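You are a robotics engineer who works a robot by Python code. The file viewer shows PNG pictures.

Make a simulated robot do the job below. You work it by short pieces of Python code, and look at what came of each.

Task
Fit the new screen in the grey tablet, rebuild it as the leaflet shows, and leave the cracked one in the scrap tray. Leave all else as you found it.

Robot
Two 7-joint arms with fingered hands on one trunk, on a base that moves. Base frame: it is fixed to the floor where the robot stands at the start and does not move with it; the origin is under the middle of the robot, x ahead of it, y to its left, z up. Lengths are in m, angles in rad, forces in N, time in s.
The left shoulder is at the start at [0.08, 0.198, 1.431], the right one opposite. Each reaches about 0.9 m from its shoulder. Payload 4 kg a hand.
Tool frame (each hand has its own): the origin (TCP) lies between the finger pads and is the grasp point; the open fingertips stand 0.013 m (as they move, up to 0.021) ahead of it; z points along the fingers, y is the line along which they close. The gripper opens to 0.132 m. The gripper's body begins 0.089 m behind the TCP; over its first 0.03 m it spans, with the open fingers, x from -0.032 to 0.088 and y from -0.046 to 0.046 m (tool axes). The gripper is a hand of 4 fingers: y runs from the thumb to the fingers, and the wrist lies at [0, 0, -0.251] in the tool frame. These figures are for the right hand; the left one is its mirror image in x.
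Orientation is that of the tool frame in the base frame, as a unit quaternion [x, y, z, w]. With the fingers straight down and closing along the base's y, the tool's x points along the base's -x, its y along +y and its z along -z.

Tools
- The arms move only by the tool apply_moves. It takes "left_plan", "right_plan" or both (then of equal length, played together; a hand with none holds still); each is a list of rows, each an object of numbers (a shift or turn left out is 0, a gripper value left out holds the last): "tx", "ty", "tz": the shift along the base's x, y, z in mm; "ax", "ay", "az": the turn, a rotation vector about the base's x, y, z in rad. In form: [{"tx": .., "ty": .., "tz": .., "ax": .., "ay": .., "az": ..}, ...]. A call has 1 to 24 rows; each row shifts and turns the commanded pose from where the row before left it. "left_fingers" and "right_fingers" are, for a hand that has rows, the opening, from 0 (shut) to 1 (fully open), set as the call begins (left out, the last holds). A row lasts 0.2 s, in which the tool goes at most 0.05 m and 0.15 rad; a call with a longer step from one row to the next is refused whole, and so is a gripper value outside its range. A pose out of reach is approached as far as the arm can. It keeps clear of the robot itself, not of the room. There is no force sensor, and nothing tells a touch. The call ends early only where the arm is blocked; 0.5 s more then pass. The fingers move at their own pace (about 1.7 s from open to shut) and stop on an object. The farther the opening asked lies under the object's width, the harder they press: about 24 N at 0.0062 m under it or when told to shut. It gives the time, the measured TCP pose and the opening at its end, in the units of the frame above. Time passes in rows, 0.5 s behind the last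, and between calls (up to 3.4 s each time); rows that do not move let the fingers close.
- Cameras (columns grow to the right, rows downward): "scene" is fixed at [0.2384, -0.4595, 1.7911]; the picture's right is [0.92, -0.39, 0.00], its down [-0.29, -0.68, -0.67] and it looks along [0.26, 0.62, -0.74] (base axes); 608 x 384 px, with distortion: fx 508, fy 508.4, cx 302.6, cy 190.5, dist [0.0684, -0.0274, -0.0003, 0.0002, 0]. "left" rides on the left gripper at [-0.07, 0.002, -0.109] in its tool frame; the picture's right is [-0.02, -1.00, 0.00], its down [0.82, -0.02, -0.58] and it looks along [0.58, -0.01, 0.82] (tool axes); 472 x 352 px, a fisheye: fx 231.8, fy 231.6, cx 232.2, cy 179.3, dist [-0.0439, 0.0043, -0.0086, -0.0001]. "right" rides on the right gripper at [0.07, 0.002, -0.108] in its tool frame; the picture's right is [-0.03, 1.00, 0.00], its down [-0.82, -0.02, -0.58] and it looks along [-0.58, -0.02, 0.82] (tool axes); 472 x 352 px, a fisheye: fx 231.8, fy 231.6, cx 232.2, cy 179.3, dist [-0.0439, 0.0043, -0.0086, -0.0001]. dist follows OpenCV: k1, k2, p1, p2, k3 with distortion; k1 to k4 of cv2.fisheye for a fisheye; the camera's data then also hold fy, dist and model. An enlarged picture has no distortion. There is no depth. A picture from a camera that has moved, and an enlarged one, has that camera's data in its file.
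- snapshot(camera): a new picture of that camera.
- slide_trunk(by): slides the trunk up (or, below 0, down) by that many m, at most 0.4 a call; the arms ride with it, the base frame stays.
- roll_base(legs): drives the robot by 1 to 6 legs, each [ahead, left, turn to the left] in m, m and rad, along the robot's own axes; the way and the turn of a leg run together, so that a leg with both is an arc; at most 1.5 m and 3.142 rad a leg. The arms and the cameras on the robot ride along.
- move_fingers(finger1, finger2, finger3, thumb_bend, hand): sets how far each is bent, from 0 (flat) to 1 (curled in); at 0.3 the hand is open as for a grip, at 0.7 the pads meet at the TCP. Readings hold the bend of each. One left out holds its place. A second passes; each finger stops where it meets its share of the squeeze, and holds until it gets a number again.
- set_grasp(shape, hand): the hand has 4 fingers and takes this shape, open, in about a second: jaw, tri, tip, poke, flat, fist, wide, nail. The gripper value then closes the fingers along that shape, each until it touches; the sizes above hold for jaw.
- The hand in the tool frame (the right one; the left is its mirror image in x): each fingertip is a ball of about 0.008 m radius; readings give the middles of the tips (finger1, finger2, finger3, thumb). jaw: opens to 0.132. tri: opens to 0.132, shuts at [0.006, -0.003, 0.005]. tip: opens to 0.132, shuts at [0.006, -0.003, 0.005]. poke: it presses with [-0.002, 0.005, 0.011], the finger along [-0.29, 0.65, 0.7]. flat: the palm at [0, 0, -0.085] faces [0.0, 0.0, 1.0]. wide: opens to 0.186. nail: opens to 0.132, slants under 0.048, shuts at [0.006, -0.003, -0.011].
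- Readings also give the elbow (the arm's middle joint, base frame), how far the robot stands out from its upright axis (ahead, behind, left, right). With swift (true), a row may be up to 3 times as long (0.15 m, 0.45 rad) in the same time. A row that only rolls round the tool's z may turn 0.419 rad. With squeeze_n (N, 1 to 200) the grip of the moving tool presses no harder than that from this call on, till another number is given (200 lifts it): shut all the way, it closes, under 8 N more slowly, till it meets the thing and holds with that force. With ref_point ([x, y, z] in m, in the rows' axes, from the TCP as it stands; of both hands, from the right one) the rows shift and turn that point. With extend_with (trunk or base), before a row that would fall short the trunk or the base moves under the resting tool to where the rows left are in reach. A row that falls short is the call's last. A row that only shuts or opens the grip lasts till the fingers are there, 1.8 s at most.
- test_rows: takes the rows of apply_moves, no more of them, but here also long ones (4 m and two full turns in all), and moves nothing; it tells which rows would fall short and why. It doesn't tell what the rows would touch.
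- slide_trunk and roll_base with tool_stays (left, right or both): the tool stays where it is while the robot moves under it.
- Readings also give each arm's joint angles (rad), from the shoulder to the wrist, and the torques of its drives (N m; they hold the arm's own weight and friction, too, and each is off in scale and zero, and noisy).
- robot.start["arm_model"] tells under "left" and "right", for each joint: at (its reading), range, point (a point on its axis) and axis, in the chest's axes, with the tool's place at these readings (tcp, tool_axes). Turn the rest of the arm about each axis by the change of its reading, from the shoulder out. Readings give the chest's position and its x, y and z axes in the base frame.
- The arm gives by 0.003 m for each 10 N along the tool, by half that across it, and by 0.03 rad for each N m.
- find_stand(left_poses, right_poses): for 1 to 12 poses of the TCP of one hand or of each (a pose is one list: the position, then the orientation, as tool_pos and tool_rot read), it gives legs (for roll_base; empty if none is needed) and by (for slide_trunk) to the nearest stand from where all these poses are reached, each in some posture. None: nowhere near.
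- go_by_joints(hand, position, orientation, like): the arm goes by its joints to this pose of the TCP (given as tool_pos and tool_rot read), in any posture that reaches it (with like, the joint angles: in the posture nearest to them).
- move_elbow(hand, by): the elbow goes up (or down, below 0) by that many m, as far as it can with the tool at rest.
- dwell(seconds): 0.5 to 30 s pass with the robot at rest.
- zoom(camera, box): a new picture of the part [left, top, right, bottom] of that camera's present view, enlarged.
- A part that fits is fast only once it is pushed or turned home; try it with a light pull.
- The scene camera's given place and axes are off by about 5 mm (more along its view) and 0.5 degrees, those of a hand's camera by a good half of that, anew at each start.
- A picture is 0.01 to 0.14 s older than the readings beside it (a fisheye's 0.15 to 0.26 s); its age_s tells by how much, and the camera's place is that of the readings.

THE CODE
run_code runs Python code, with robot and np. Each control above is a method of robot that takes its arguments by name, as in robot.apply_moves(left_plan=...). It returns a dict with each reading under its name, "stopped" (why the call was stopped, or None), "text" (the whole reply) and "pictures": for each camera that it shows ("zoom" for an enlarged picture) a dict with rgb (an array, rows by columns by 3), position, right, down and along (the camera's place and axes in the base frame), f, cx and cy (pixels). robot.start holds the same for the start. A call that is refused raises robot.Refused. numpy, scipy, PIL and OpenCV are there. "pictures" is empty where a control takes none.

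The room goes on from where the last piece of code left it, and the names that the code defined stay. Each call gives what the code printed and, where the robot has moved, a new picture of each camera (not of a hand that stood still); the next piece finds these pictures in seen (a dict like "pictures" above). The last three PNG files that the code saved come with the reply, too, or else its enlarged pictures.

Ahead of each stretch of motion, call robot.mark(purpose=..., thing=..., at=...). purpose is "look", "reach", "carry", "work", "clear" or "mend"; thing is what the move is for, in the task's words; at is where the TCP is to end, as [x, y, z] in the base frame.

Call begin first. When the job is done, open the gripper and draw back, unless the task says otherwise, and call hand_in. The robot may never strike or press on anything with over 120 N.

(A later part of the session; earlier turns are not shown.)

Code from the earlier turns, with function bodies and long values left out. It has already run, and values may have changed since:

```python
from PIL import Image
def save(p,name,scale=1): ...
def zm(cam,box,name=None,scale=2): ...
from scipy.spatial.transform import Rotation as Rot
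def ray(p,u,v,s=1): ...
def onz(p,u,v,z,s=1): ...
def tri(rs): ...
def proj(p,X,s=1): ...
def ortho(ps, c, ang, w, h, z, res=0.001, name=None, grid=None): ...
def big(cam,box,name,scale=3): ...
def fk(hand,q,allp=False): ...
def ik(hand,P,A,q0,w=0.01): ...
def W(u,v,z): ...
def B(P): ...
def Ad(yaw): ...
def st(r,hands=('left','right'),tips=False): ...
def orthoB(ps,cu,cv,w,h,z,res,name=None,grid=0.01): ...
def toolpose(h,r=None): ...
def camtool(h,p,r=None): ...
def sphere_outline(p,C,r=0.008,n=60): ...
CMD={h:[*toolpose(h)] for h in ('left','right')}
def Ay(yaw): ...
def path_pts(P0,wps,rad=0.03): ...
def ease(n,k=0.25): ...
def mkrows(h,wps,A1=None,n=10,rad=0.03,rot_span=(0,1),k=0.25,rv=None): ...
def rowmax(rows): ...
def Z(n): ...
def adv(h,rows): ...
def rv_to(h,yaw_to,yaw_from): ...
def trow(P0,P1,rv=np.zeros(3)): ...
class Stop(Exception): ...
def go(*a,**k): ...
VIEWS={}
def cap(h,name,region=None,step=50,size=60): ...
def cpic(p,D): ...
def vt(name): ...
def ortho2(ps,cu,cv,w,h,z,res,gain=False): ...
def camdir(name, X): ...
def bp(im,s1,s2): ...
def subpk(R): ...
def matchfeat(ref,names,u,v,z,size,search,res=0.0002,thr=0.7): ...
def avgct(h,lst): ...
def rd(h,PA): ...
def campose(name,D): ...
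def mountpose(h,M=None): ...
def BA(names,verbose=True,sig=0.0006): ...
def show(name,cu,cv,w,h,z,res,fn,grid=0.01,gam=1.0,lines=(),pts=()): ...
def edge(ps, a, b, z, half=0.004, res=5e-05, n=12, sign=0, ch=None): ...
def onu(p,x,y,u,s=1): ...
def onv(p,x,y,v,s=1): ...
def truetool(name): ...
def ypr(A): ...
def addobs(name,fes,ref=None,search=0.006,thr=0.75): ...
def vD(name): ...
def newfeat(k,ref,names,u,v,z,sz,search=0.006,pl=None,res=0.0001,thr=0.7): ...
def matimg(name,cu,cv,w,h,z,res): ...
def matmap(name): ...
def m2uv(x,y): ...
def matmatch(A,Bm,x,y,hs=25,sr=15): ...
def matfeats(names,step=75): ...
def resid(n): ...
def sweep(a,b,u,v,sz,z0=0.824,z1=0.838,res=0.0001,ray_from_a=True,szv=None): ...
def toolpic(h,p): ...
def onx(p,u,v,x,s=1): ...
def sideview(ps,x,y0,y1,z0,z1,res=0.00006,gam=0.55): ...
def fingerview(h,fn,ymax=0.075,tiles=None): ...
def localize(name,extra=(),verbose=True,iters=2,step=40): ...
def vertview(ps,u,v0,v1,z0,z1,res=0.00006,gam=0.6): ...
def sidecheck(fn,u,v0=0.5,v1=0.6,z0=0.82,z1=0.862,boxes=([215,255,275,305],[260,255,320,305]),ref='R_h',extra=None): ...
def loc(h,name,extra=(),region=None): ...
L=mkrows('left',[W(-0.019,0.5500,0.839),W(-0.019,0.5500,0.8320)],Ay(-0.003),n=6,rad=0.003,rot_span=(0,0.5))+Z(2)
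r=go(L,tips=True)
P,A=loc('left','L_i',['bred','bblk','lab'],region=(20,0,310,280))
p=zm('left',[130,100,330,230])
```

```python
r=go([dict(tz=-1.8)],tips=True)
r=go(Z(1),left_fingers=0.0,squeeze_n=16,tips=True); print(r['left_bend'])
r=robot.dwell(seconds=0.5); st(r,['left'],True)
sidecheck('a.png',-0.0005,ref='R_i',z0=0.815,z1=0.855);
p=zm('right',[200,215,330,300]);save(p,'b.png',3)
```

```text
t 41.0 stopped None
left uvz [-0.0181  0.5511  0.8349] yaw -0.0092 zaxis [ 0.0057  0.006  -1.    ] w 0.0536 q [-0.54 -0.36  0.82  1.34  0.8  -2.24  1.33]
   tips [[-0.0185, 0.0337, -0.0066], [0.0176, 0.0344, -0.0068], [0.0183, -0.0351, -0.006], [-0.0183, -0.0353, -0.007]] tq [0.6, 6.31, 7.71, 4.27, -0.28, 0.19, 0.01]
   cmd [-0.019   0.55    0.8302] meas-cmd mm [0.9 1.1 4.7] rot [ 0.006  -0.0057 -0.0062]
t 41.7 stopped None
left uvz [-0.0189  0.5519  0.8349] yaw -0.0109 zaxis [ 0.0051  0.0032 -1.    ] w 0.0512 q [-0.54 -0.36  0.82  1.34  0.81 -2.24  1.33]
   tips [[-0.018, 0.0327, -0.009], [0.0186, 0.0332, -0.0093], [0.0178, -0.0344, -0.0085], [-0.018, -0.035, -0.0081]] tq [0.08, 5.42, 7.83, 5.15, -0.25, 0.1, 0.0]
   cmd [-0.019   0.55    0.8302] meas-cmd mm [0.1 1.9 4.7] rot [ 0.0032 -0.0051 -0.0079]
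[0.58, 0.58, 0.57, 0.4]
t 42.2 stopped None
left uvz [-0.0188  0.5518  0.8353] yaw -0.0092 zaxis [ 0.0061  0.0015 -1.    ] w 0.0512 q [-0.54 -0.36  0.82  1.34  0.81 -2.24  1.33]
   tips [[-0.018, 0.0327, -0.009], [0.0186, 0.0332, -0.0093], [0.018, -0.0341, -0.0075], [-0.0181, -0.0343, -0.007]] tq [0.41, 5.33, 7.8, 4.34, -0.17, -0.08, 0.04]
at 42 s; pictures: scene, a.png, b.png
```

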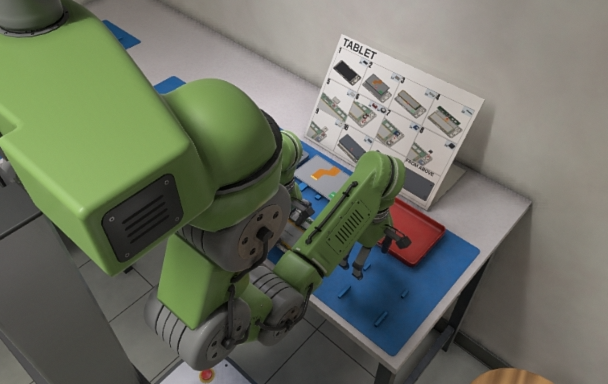

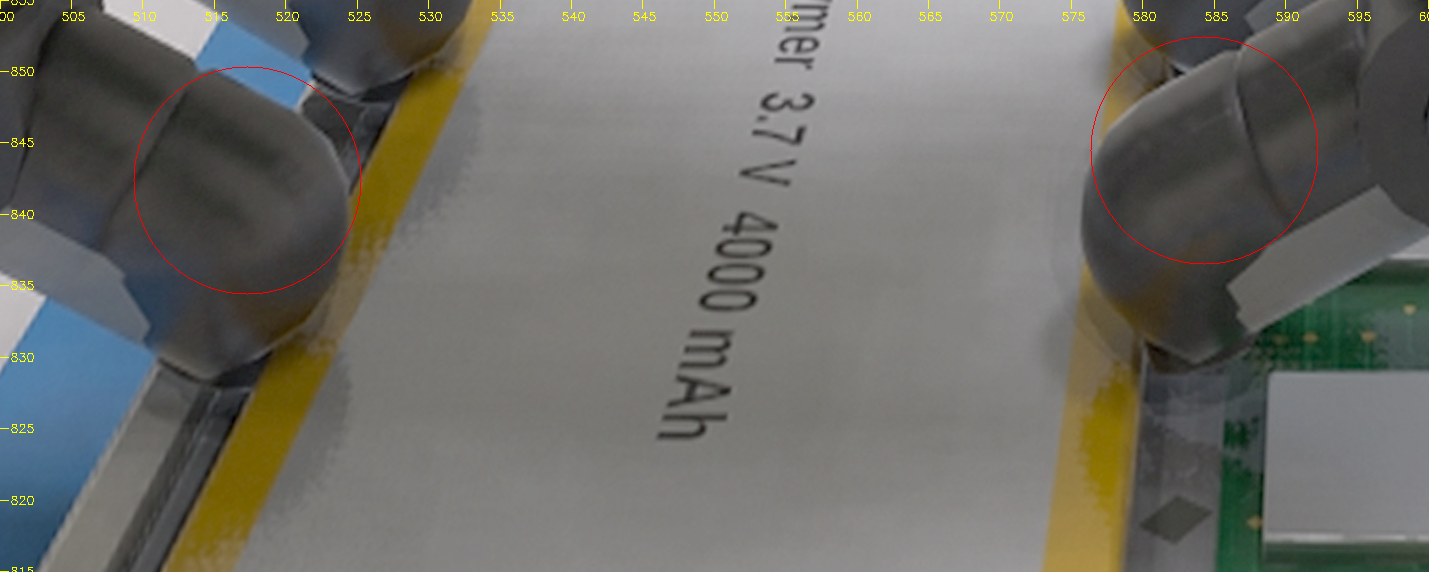

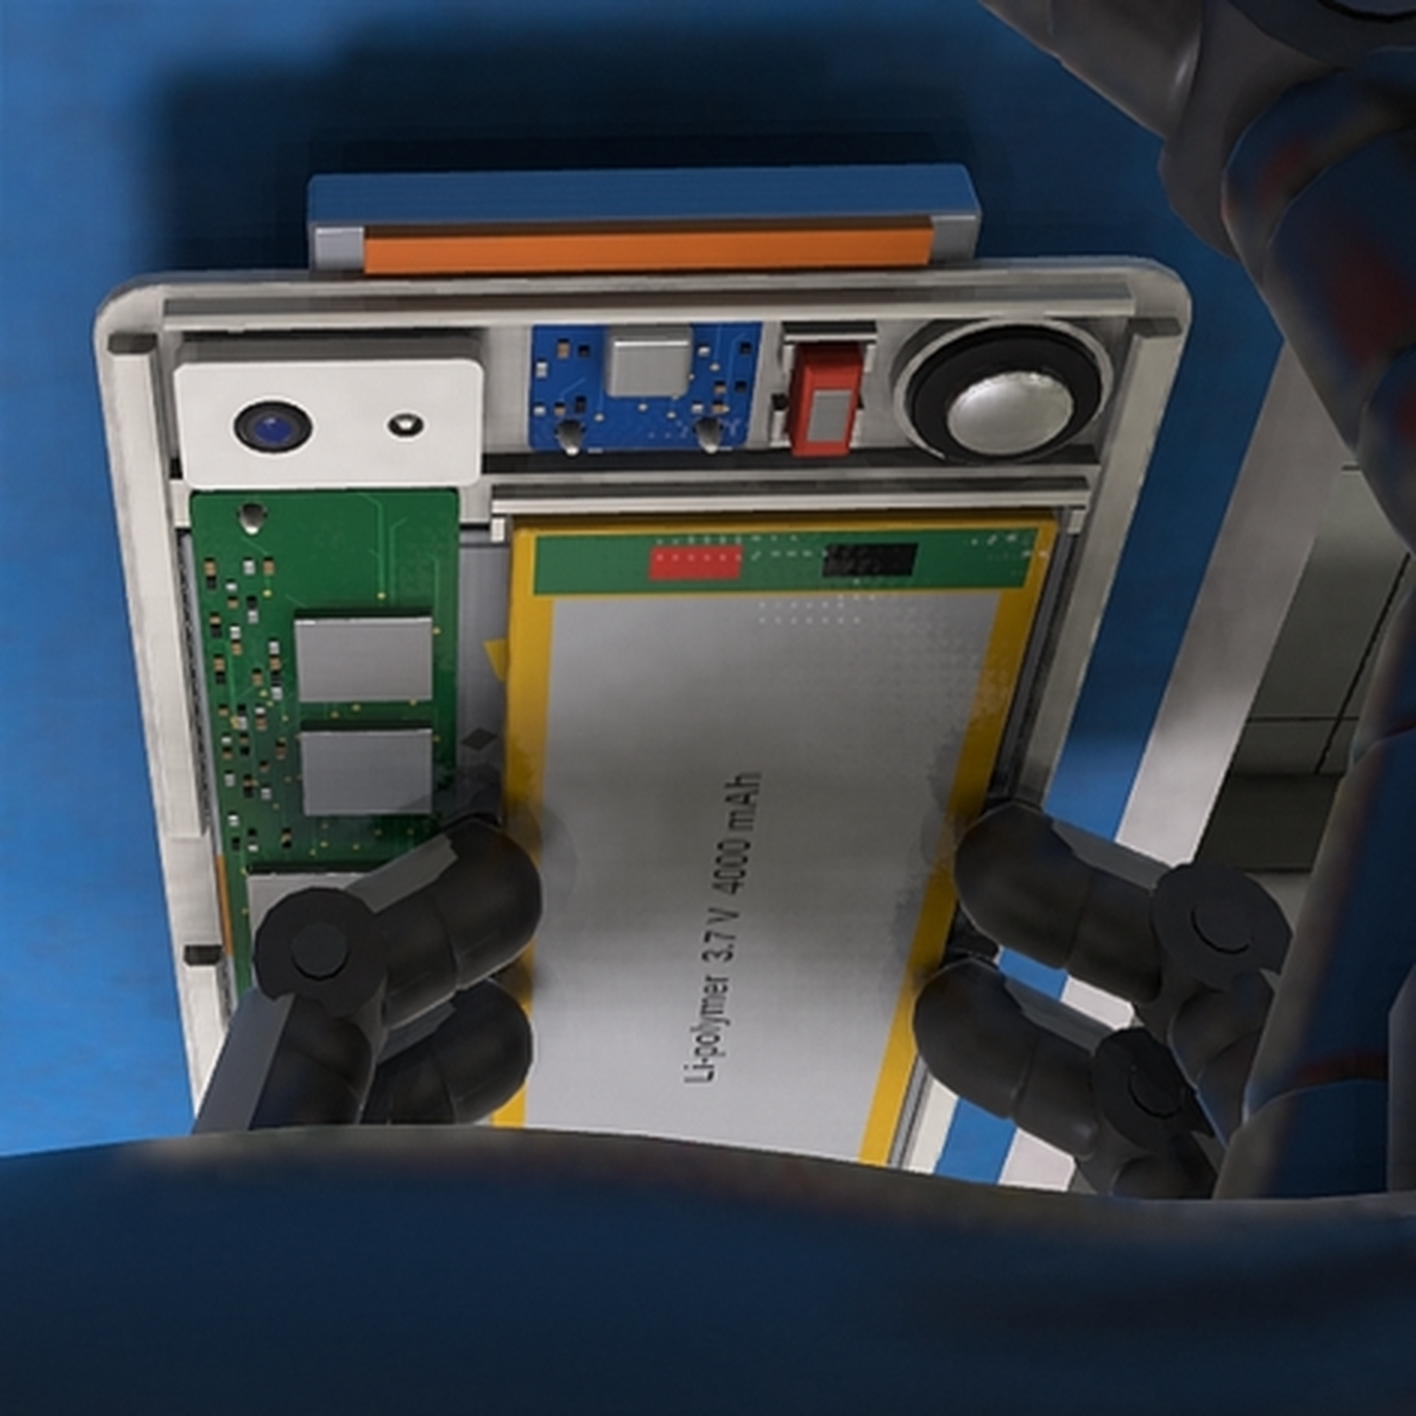

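```python
robot.mark(purpose='work',thing='battery of the tablet',at=list(W(-0.019,0.55,0.842)))
r=go([dict(tz=2.0)]*6+Z(1),tips=True); print(r['left_bend'])
sidecheck('a.png',-0.0005,ref='R_i',z0=0.815,z1=0.86);
p=zm('right',[200,215,330,300]);save(p,'b.png',3)
```

```text
t 44.4 stopped None
left uvz [-0.0186  0.5509  0.8429] yaw -0.0065 zaxis [ 0.0057  0.006  -1.    ] w 0.0517 q [-0.54 -0.38  0.85  1.35  0.83 -2.28  1.35]
   tips [[-0.0183, 0.0321, -0.0088], [0.0178, 0.0319, -0.0089], [0.0181, -0.0336, -0.0075], [-0.0181, -0.0343, -0.007]] tq [0.14, 7.85, 10.51, 6.98, -0.01, -0.15, 0.03]
   cmd [-0.019   0.55    0.8422] meas-cmd mm [0.4 0.9 0.7] rot [ 0.006  -0.0057 -0.0035]
[0.58, 0.59, 0.57, 0.41]
at 44 s; pictures: scene, left, a.png, b.png
```

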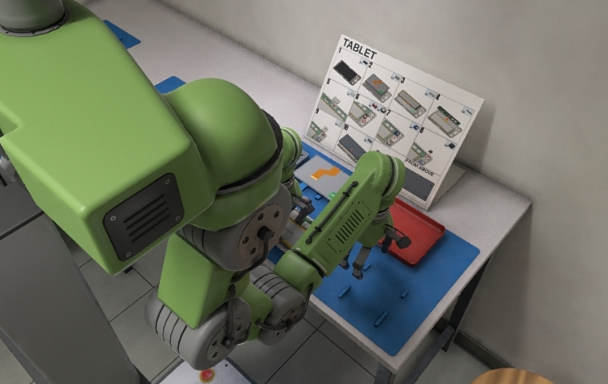

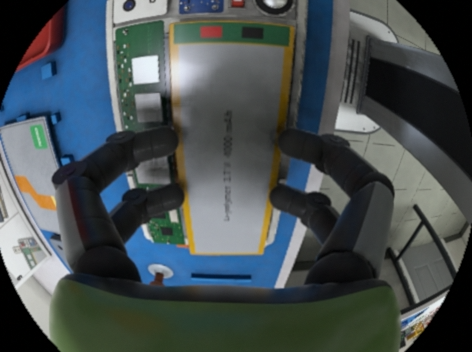

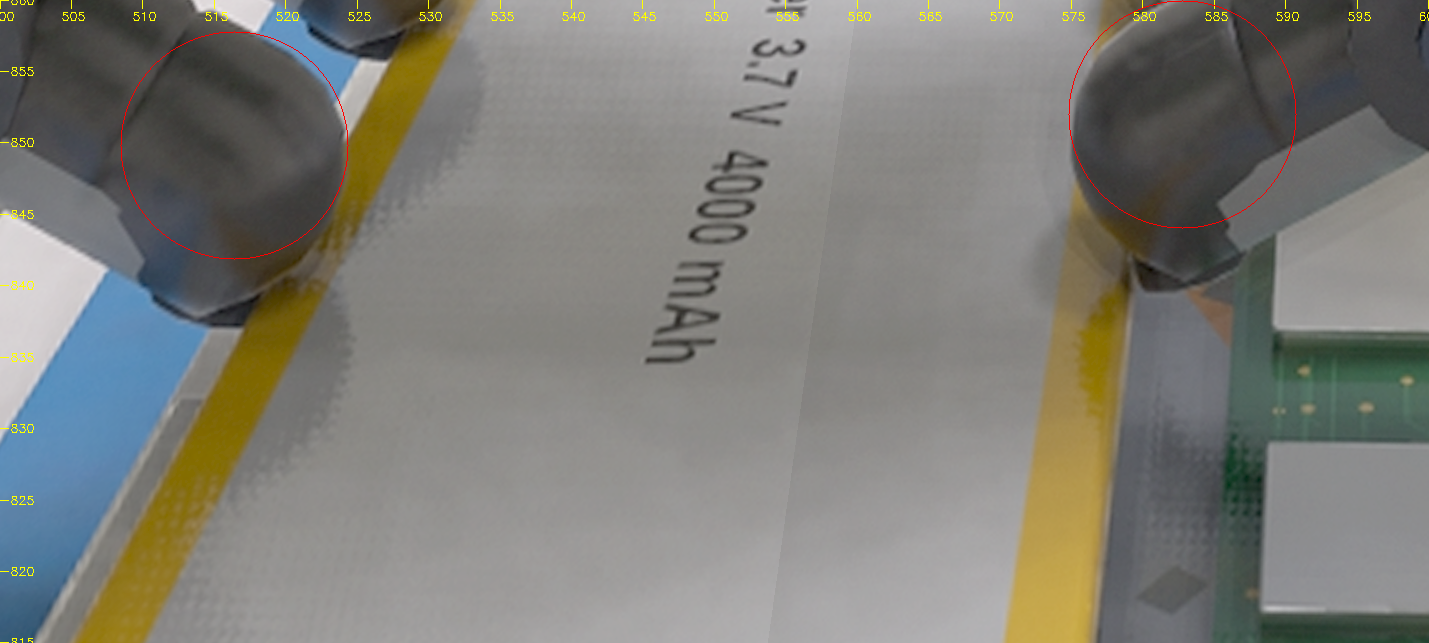

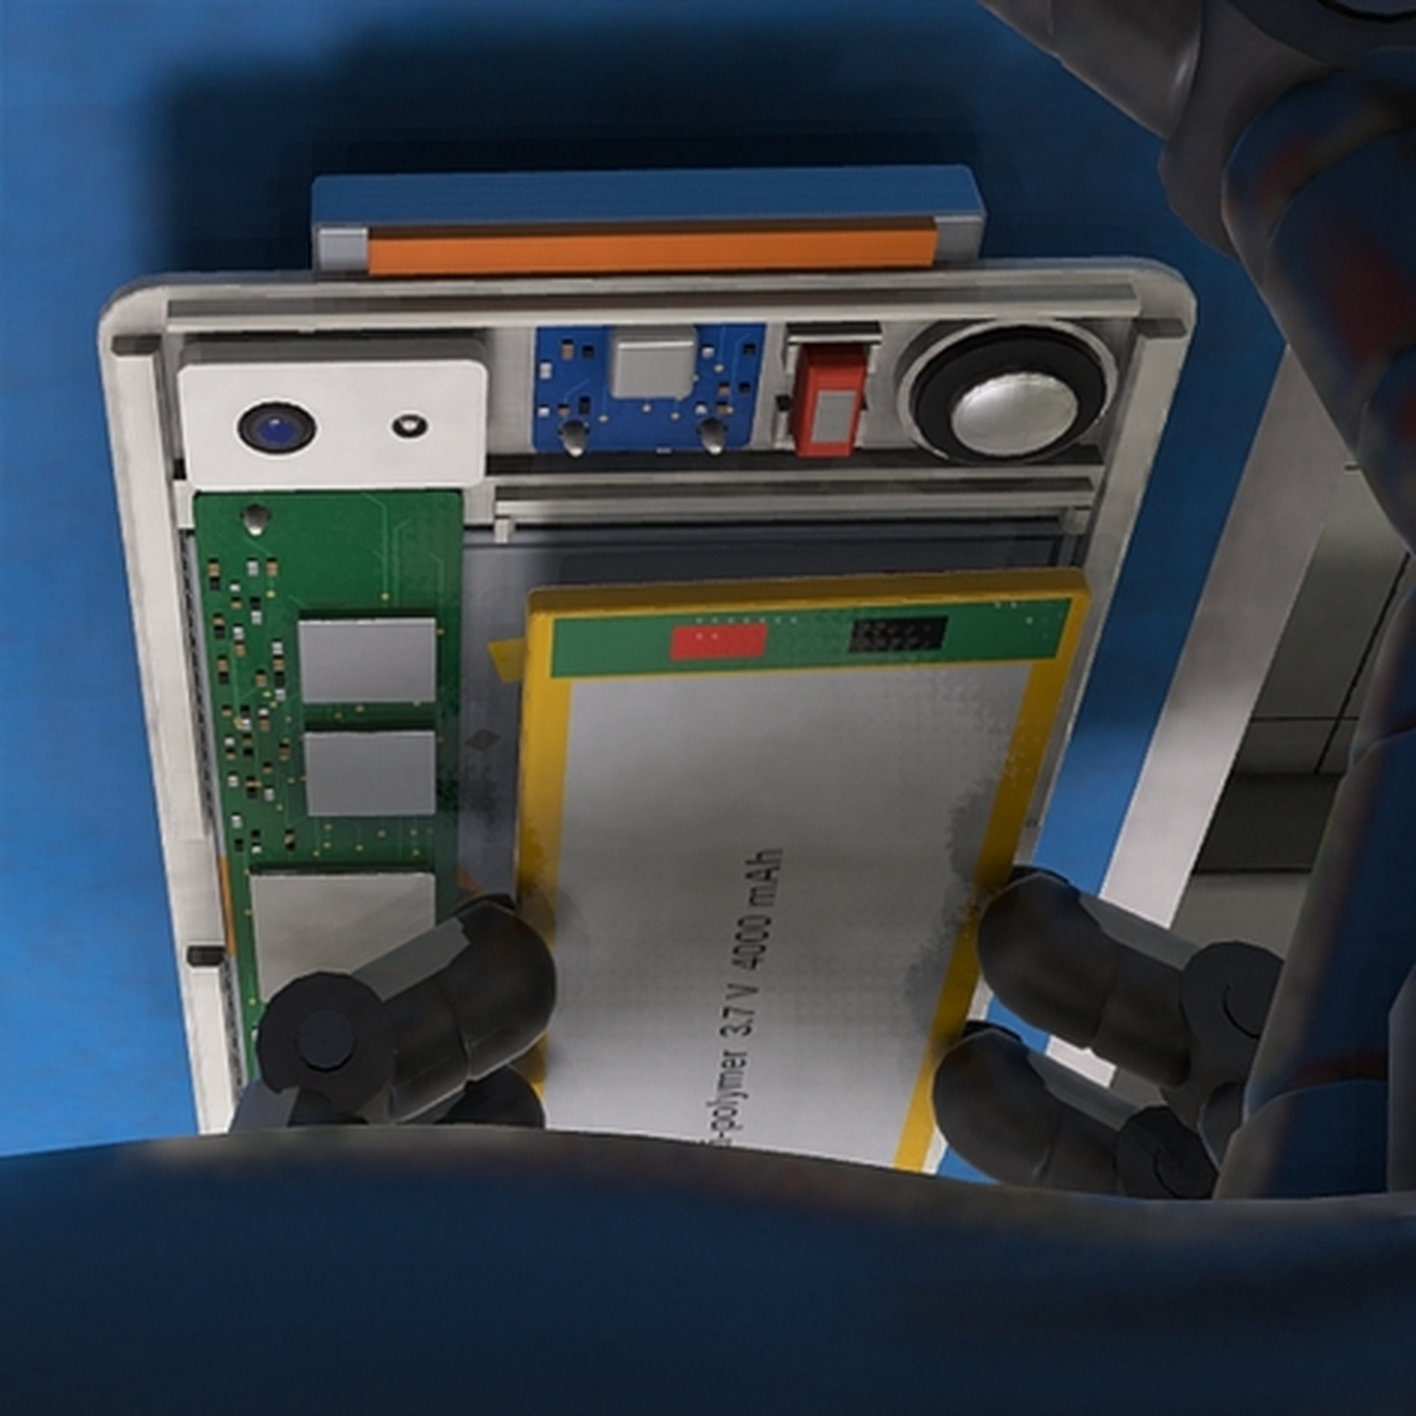

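```python
ims=[show(n,-0.25,0.57,0.17,0.17,0.807,0.00025,None) for n in ('L_f','L_h','R_f','L_d')]
Image.fromarray(np.vstack([np.hstack(ims[:2]),np.hstack(ims[2:])])).save('a.png')
```

```text
at 44 s; pictures: a.png
```

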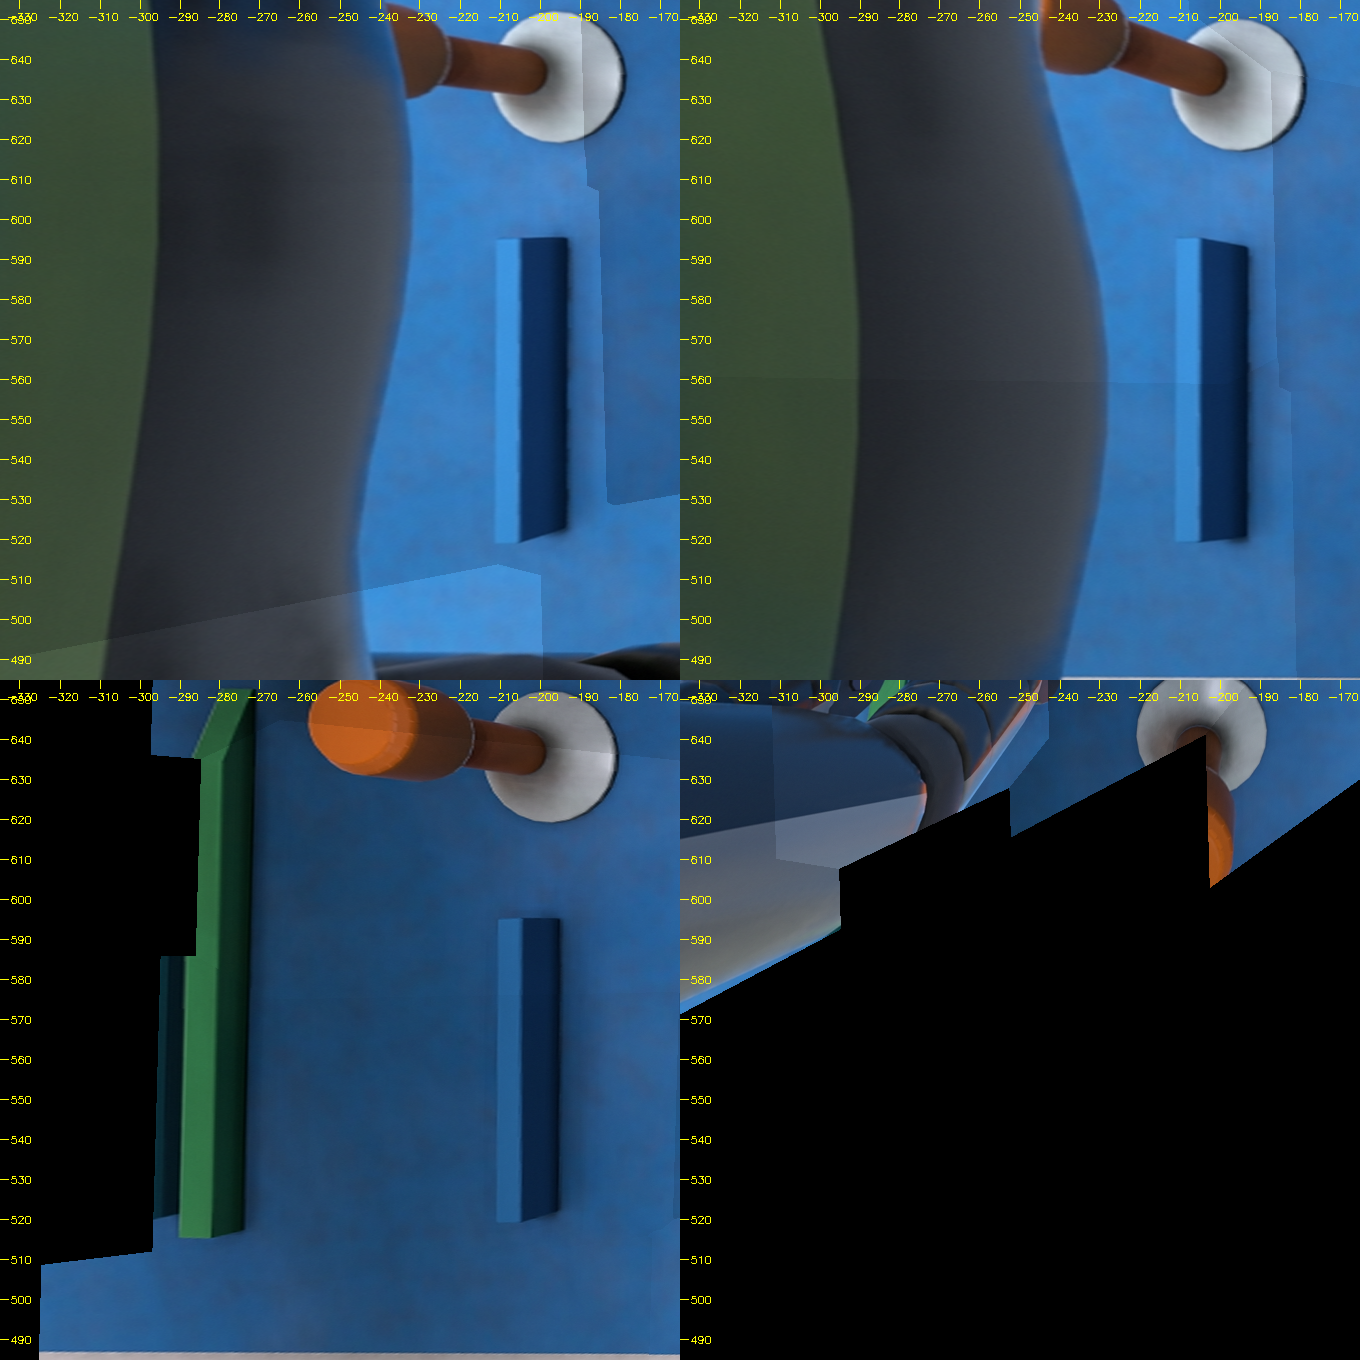

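```python
tgt=W(-0.250,0.5565,0.8115)
robot.mark(purpose='carry',thing='battery of the tablet',at=list(tgt))
P0=B(CMD['left'][0])
L=mkrows('left',[W(P0[0],P0[1],0.868),W(-0.250,0.5565,0.868),W(-0.250,0.5565,0.8155)],n=20,rad=0.025)+[dict(tz=-2.0)]*2+Z(1)
print(rowmax(L)); t=robot.test_rows(left_plan=L)['text'];print(t)
if 'every row' in t:
    r=go(L,tips=True)
    p=zm('left',[90,0,380,270]);save(p,'a.png',2)
    p=zm('right',[200,215,330,300]);save(p,'b.png',3)
```

```text
(np.float64(18.33716193116067), np.float64(0.0))
every row is in reach
left fingertips at the last pose, as now bent (base frame): [[0.438, 0.457, 0.821], [0.423, 0.49, 0.821], [0.363, 0.463, 0.819], [0.378, 0.43, 0.819]]
t 49.1 stopped None
left uvz [-0.2496  0.5568  0.8133] yaw -0.0065 zaxis [ 0.004   0.0049 -1.    ] w 0.0516 q [ 0.16 -0.45  0.73  1.5   0.79 -2.21  0.61]
   tips [[-0.0183, 0.0321, -0.0088], [0.0178, 0.0319, -0.0089], [0.0181, -0.0336, -0.0075], [-0.0181, -0.0343, -0.007]] tq [-0.71, 5.62, 8.03, 5.46, 0.19, 0.26, 0.07]
   cmd [-0.25    0.5565  0.8115] meas-cmd mm [0.4 0.3 1.8] rot [ 0.0049 -0.004  -0.0035]
at 49 s; pictures: scene, left, a.png, b.png
```

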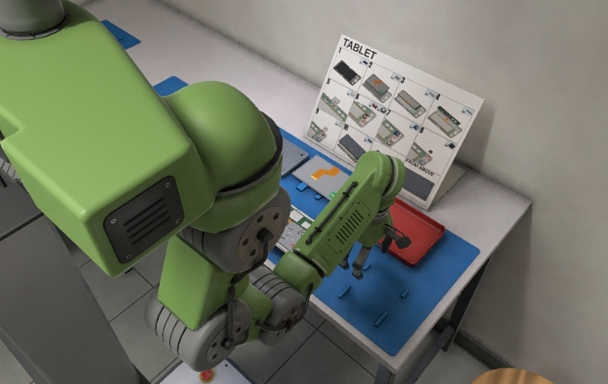

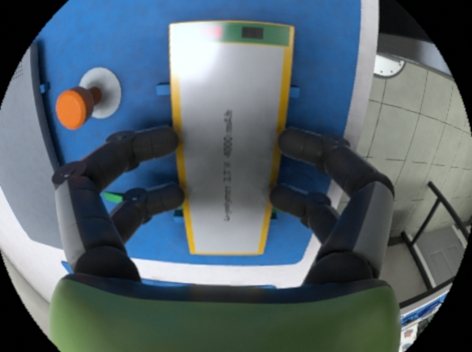

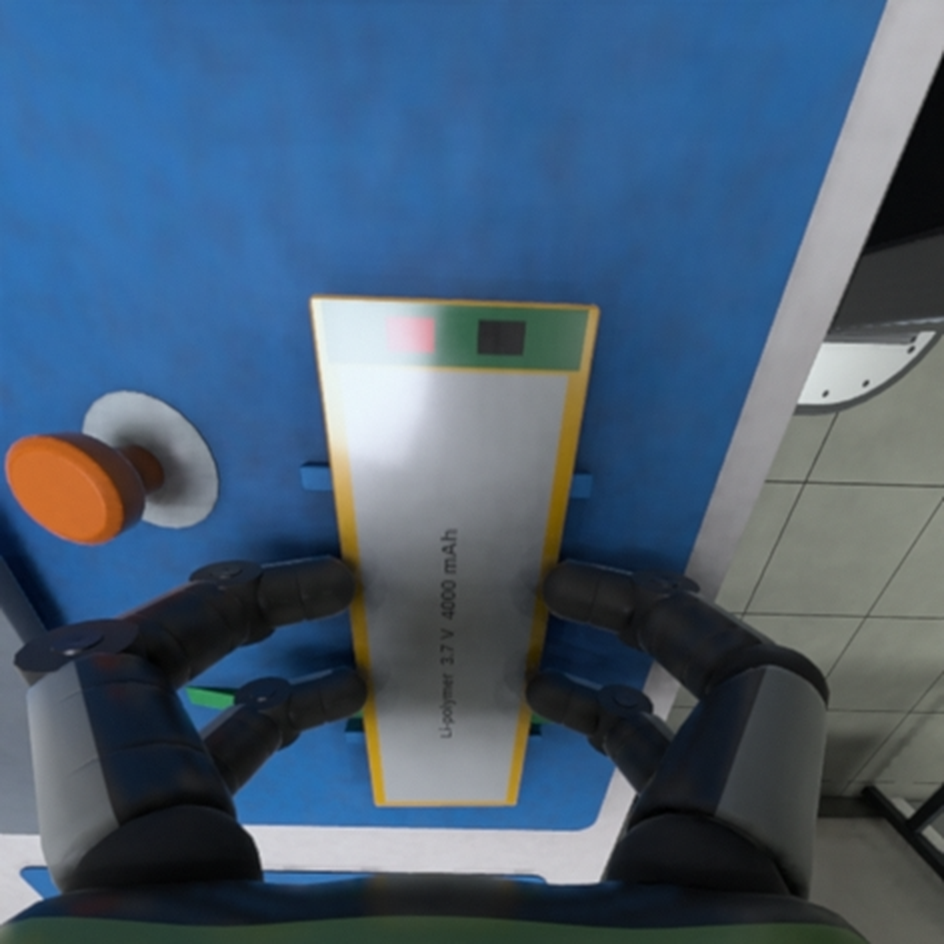

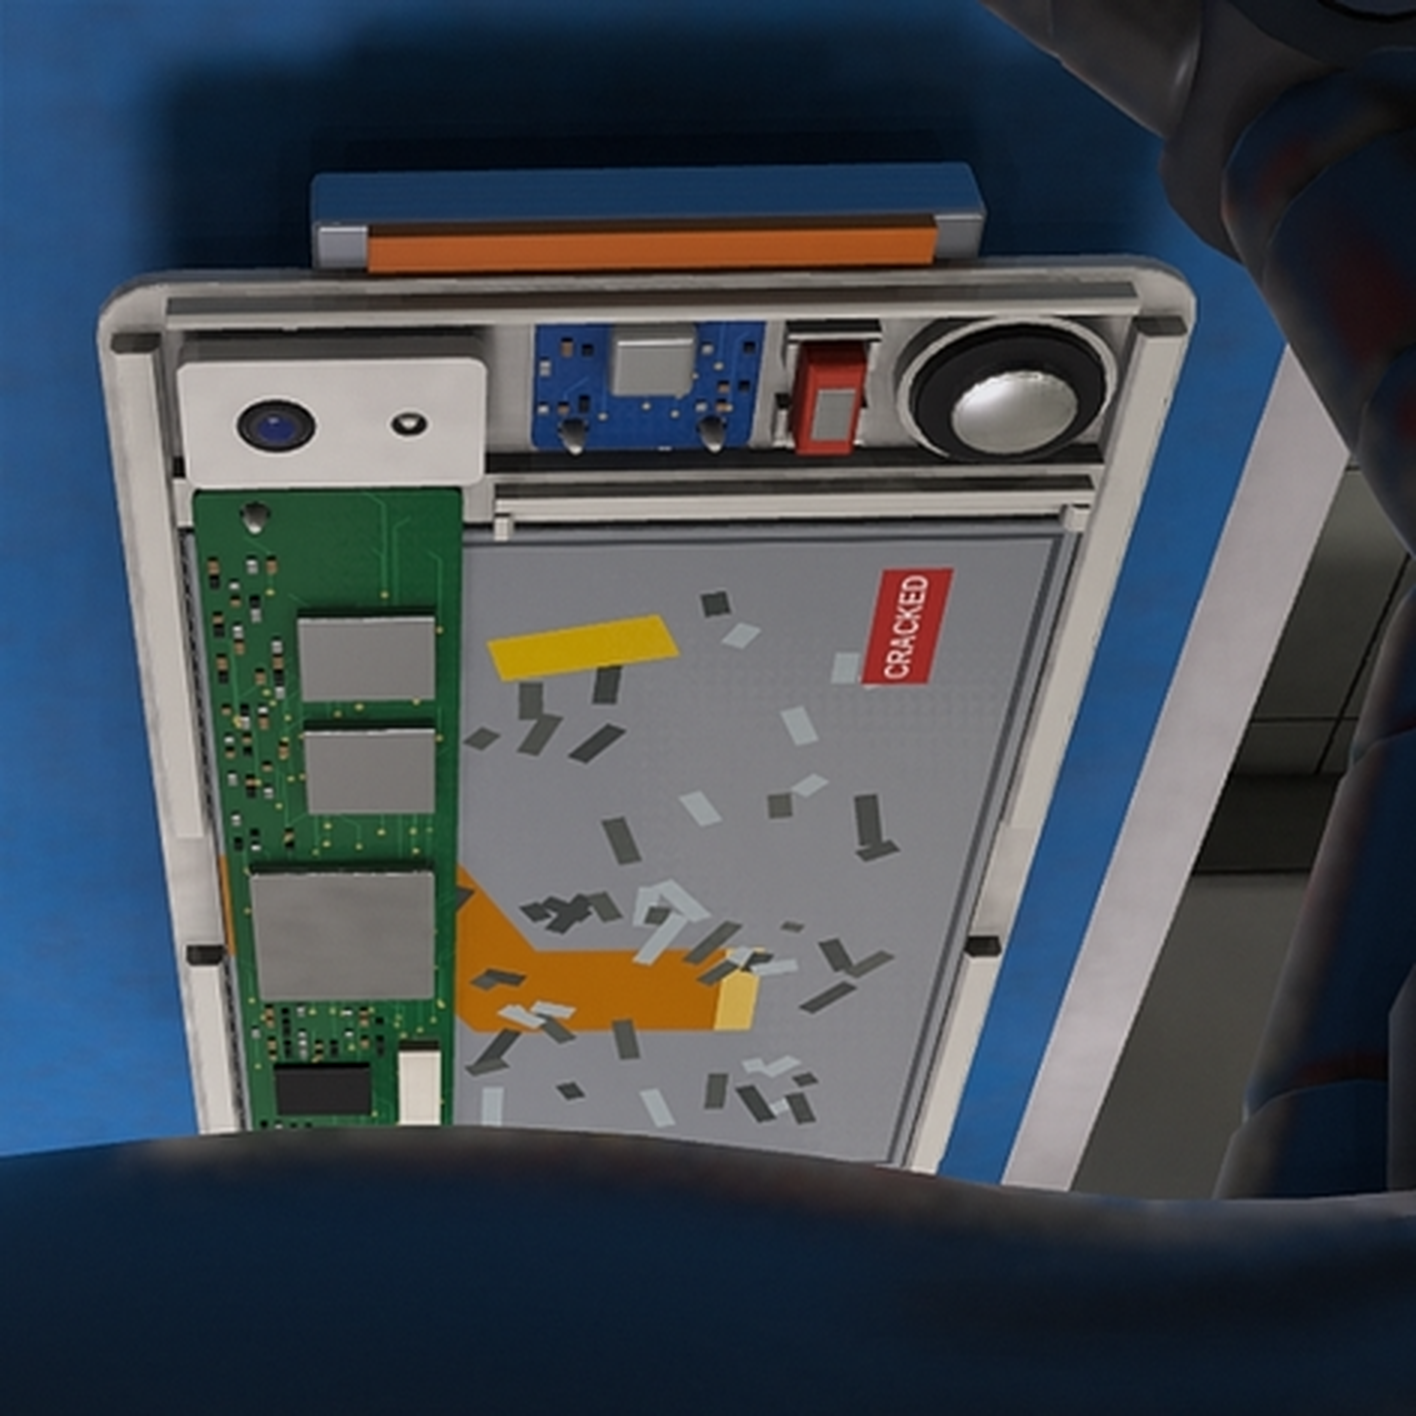

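```python
BATREST=[c.copy() for c in CMD['left']]
robot.mark(purpose='clear',thing='battery of the tablet',at=list(W(-0.25,0.565,0.87)))
r=go([dict(tz=2.0),dict(tz=2.0)],left_fingers=0.063/0.132,tips=True)
r=robot.set_grasp(shape='nail',hand='right')
L=mkrows('left',[W(-0.25,0.5565,0.85),W(-0.255,0.565,0.87)],n=7)+Z(8)
Rr=mkrows('right',[W(0.03,0.600,0.878),W(-0.019,0.600,0.865),W(-0.019,0.600,0.843)],Ay(np.pi-0.003),n=13,rad=0.04)+Z(2)
print(rowmax(L),rowmax(Rr)); t=robot.test_rows(left_plan=L,right_plan=Rr)['text'];print(t)
if 'every row' in t:
    robot.mark(purpose='reach',thing='main board of the tablet',at=list(W(-0.019,0.6,0.83)))
    r=go(L,Rr,right_fingers=0.029/0.132,tips=True)
    P,A=loc('right','R_j',['lab'])
    show('R_j',-0.007,0.566,0.224,0.14,0.8308,0.00016,'a.png');
    p=zm('left',[90,0,380,270]);save(p,'b.png',2)
```

```text
t 50.0 stopped None
left uvz [-0.2502  0.5577  0.8163] yaw -0.0065 zaxis [ 0.0057  0.006  -1.    ] w 0.056 q [ 0.16 -0.46  0.74  1.5   0.8  -2.22  0.61]
   tips [[-0.0179, 0.0363, -0.0038], [0.0185, 0.0359, -0.004], [0.0181, -0.0378, -0.0018], [-0.0177, -0.0379, -0.0018]] tq [0.14, 5.86, 9.07, 6.66, -0.05, -0.12, 0.03]
   cmd [-0.25    0.5565  0.8155] meas-cmd mm [-0.2  1.2  0.8] rot [ 0.006  -0.0057 -0.0035]
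(np.float64(9.90449761892469), np.float64(0.0)) (np.float64(22.029202310591607), np.float64(0.0004183547448643941))
every row is in reach
left fingertips at the last pose, as now bent (base frame): [[0.449, 0.468, 0.871], [0.434, 0.501, 0.871], [0.363, 0.468, 0.87], [0.378, 0.435, 0.869]]
right fingertips at the last pose, as now bent (base frame): [[0.478, 0.223, 0.838], [0.463, 0.256, 0.838], [0.596, 0.317, 0.838], [0.611, 0.285, 0.838]]
t 54.9 stopped None
left uvz [-0.2536  0.5655  0.8719] yaw -0.0065 zaxis [ 0.0057  0.006  -1.    ] w 0.0632 q [ 0.17 -0.5   0.92  1.47  0.92 -2.4   0.74]
   tips [[-0.0179, 0.0393, -0.0013], [0.018, 0.0387, -0.0005], [0.0183, -0.0399, -0.0006], [-0.0183, -0.0383, 0.0002]] tq [0.04, 6.1, 9.93, 6.71, 0.05, -0.18, 0.05]
right uvz [-0.0197  0.6012  0.8418] yaw -3.1409 zaxis [-0.0006 -0.0028 -1.    ] w 0.0284 q [-0.54 -0.17  0.86  1.06  0.76 -2.17 -1.83]
   tips [[0.018, 0.0219, -0.0107], [-0.0183, 0.0219, -0.0104], [-0.0178, -0.0218, -0.0113], [0.0177, -0.023, -0.0113]] tq [0.35, 8.77, 18.12, 8.38, -0.01, -0.08, -0.03]
   cmd [-0.255  0.565  0.87 ] meas-cmd mm [1.4 0.5 1.9] rot [ 0.006  -0.0057 -0.0035]
   cmd [-0.019  0.6    0.843] meas-cmd mm [-0.7  1.2 -1.2] rot [-0.0028  0.0006  0.0037]
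R_j n 84 86 res med/max 0.09 0.54 corr [ 2.3  0.3 -0.8  1.1  1.8  1. ] 
   tool [-0.0192  0.6012  0.8412] [-3.1407  0.0012 -0.0022]
   true-cmd mm [-0.22  1.19 -1.84] rot [-0.0022 -0.0012  0.0039]
at 55 s; pictures: scene, right, left, a.png, b.png
```

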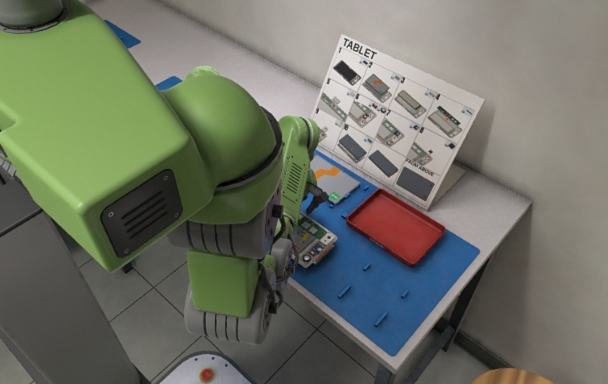

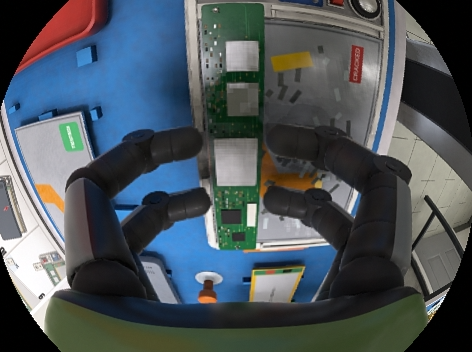

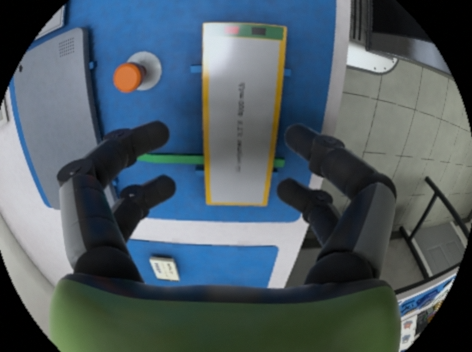

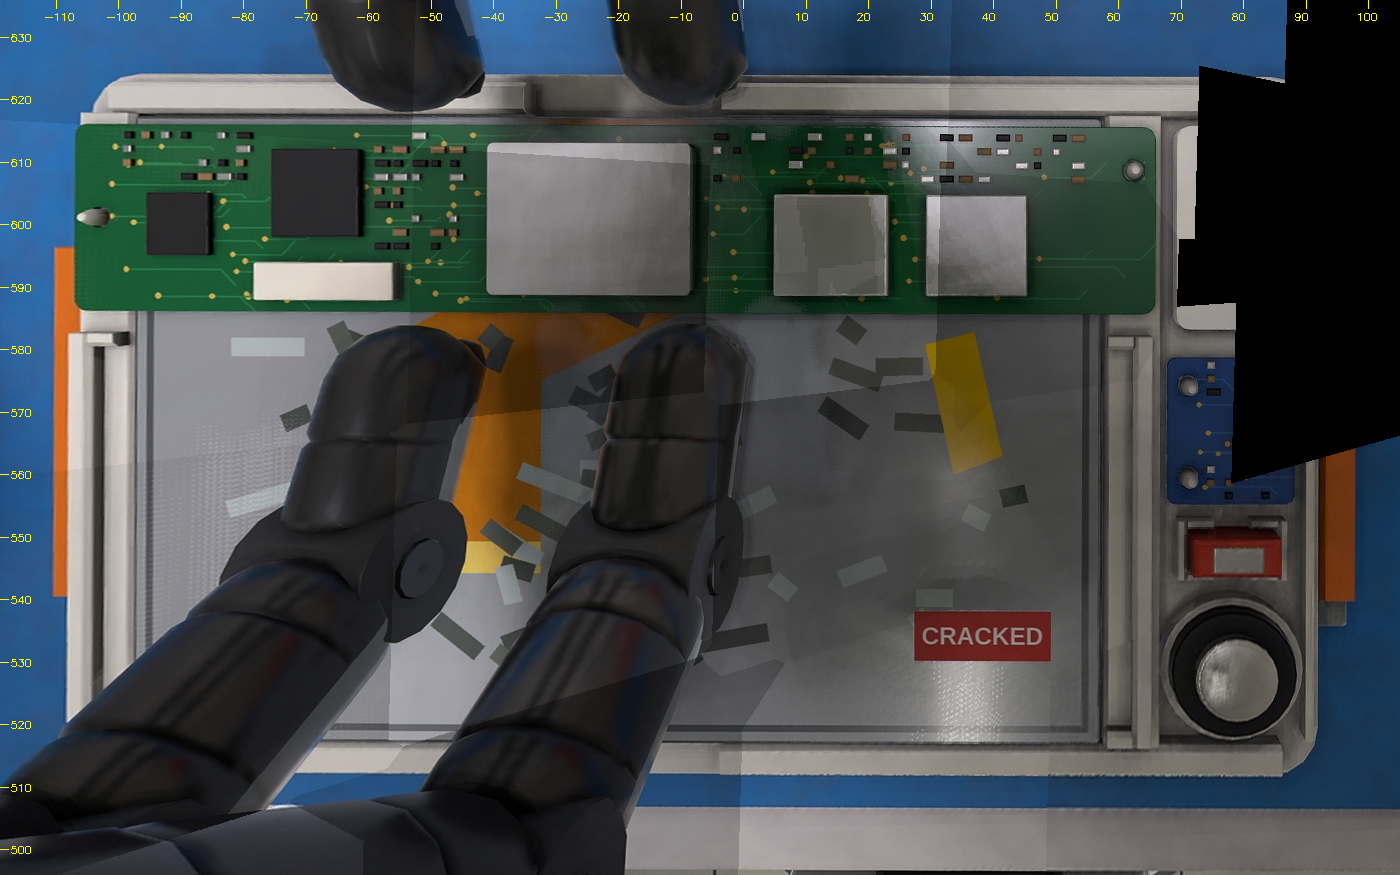

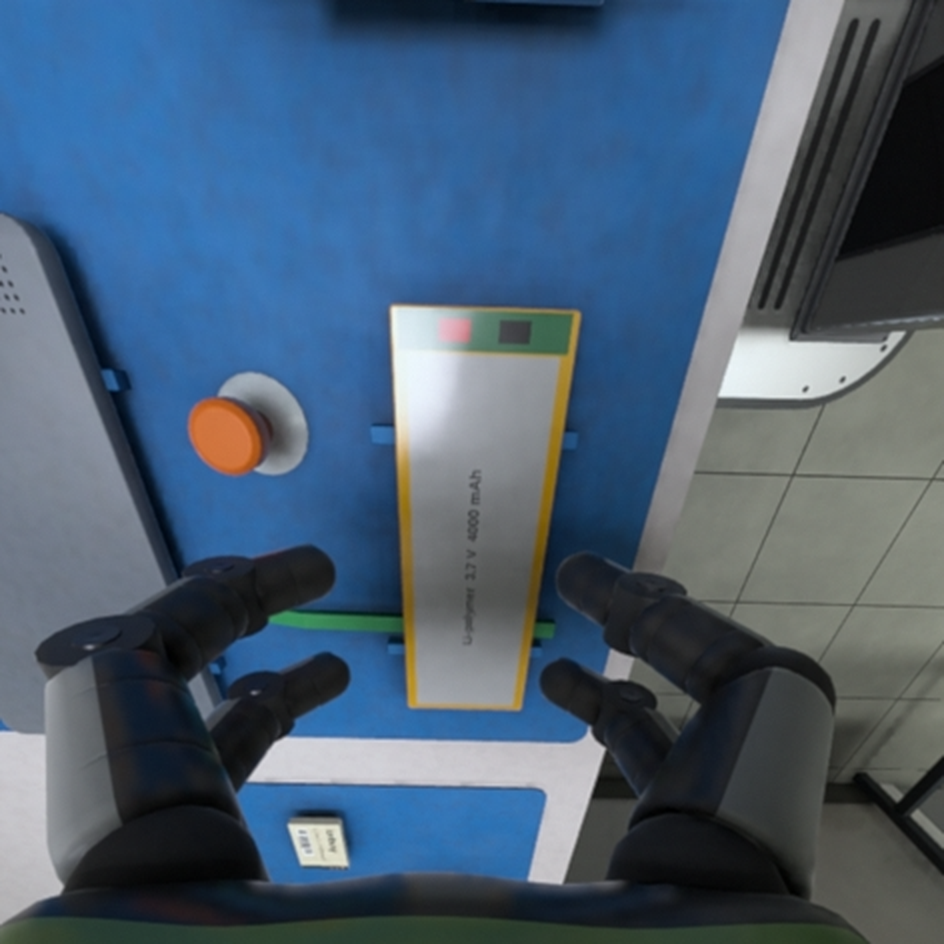

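```python
CMD['right']=[P,A]
Rr=mkrows('right',[W(-0.019,0.5997,0.835),W(-0.019,0.5997,0.8283)],Ay(np.pi-0.003),n=6,rad=0.003,rot_span=(0,0.5))+Z(2)
r=go(right=Rr,tips=True)
P,A=loc('right','R_k',['lab'])
def closeup(h,fn,boxes,gam=0.6):
    ims=[]
    for bx in boxes:
        p=zm(h,bx); ims.append(np.array(Image.fromarray((255*(p['rgb']/255.)**gam).astype(np.uint8)).resize((708,708),Image.LANCZOS)))
    Image.fromarray(np.vstack([np.hstack(ims[:2]),np.hstack(ims[2:])]) if len(ims)==4 else np.hstack(ims)).save(fn)
closeup('right','a.png',([175,115,230,170],[245,115,300,170],[180,172,235,227],[238,172,293,227]))
```

```text
t 56.6 stopped None
right uvz [-0.0193  0.6007  0.8289] yaw -3.1508 zaxis [ 0.0011 -0.0017 -1.    ] w 0.0284 q [-0.54 -0.16  0.83  1.06  0.74 -2.13 -1.85]
   tips [[0.018, 0.0219, -0.0107], [-0.0183, 0.0219, -0.0104], [-0.0178, -0.0218, -0.0113], [0.0177, -0.023, -0.0113]] tq [0.39, 8.06, 17.77, 8.86, -0.08, 0.01, -0.02]
   cmd [-0.019   0.5997  0.8283] meas-cmd mm [-0.3  1.   0.6] rot [-0.0017 -0.0011 -0.0062]
R_k n 70 72 res med/max 0.09 1.01 corr [ 0.3  0.5  1.4 -1.   1.4  0.7] 
   tool [-0.0185  0.5999  0.8289] [ 3.1331  0.0016 -0.0033]
   true-cmd mm [0.54 0.19 0.61] rot [-0.0033 -0.0016 -0.0055]
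at 57 s; pictures: scene, right, a.png
```

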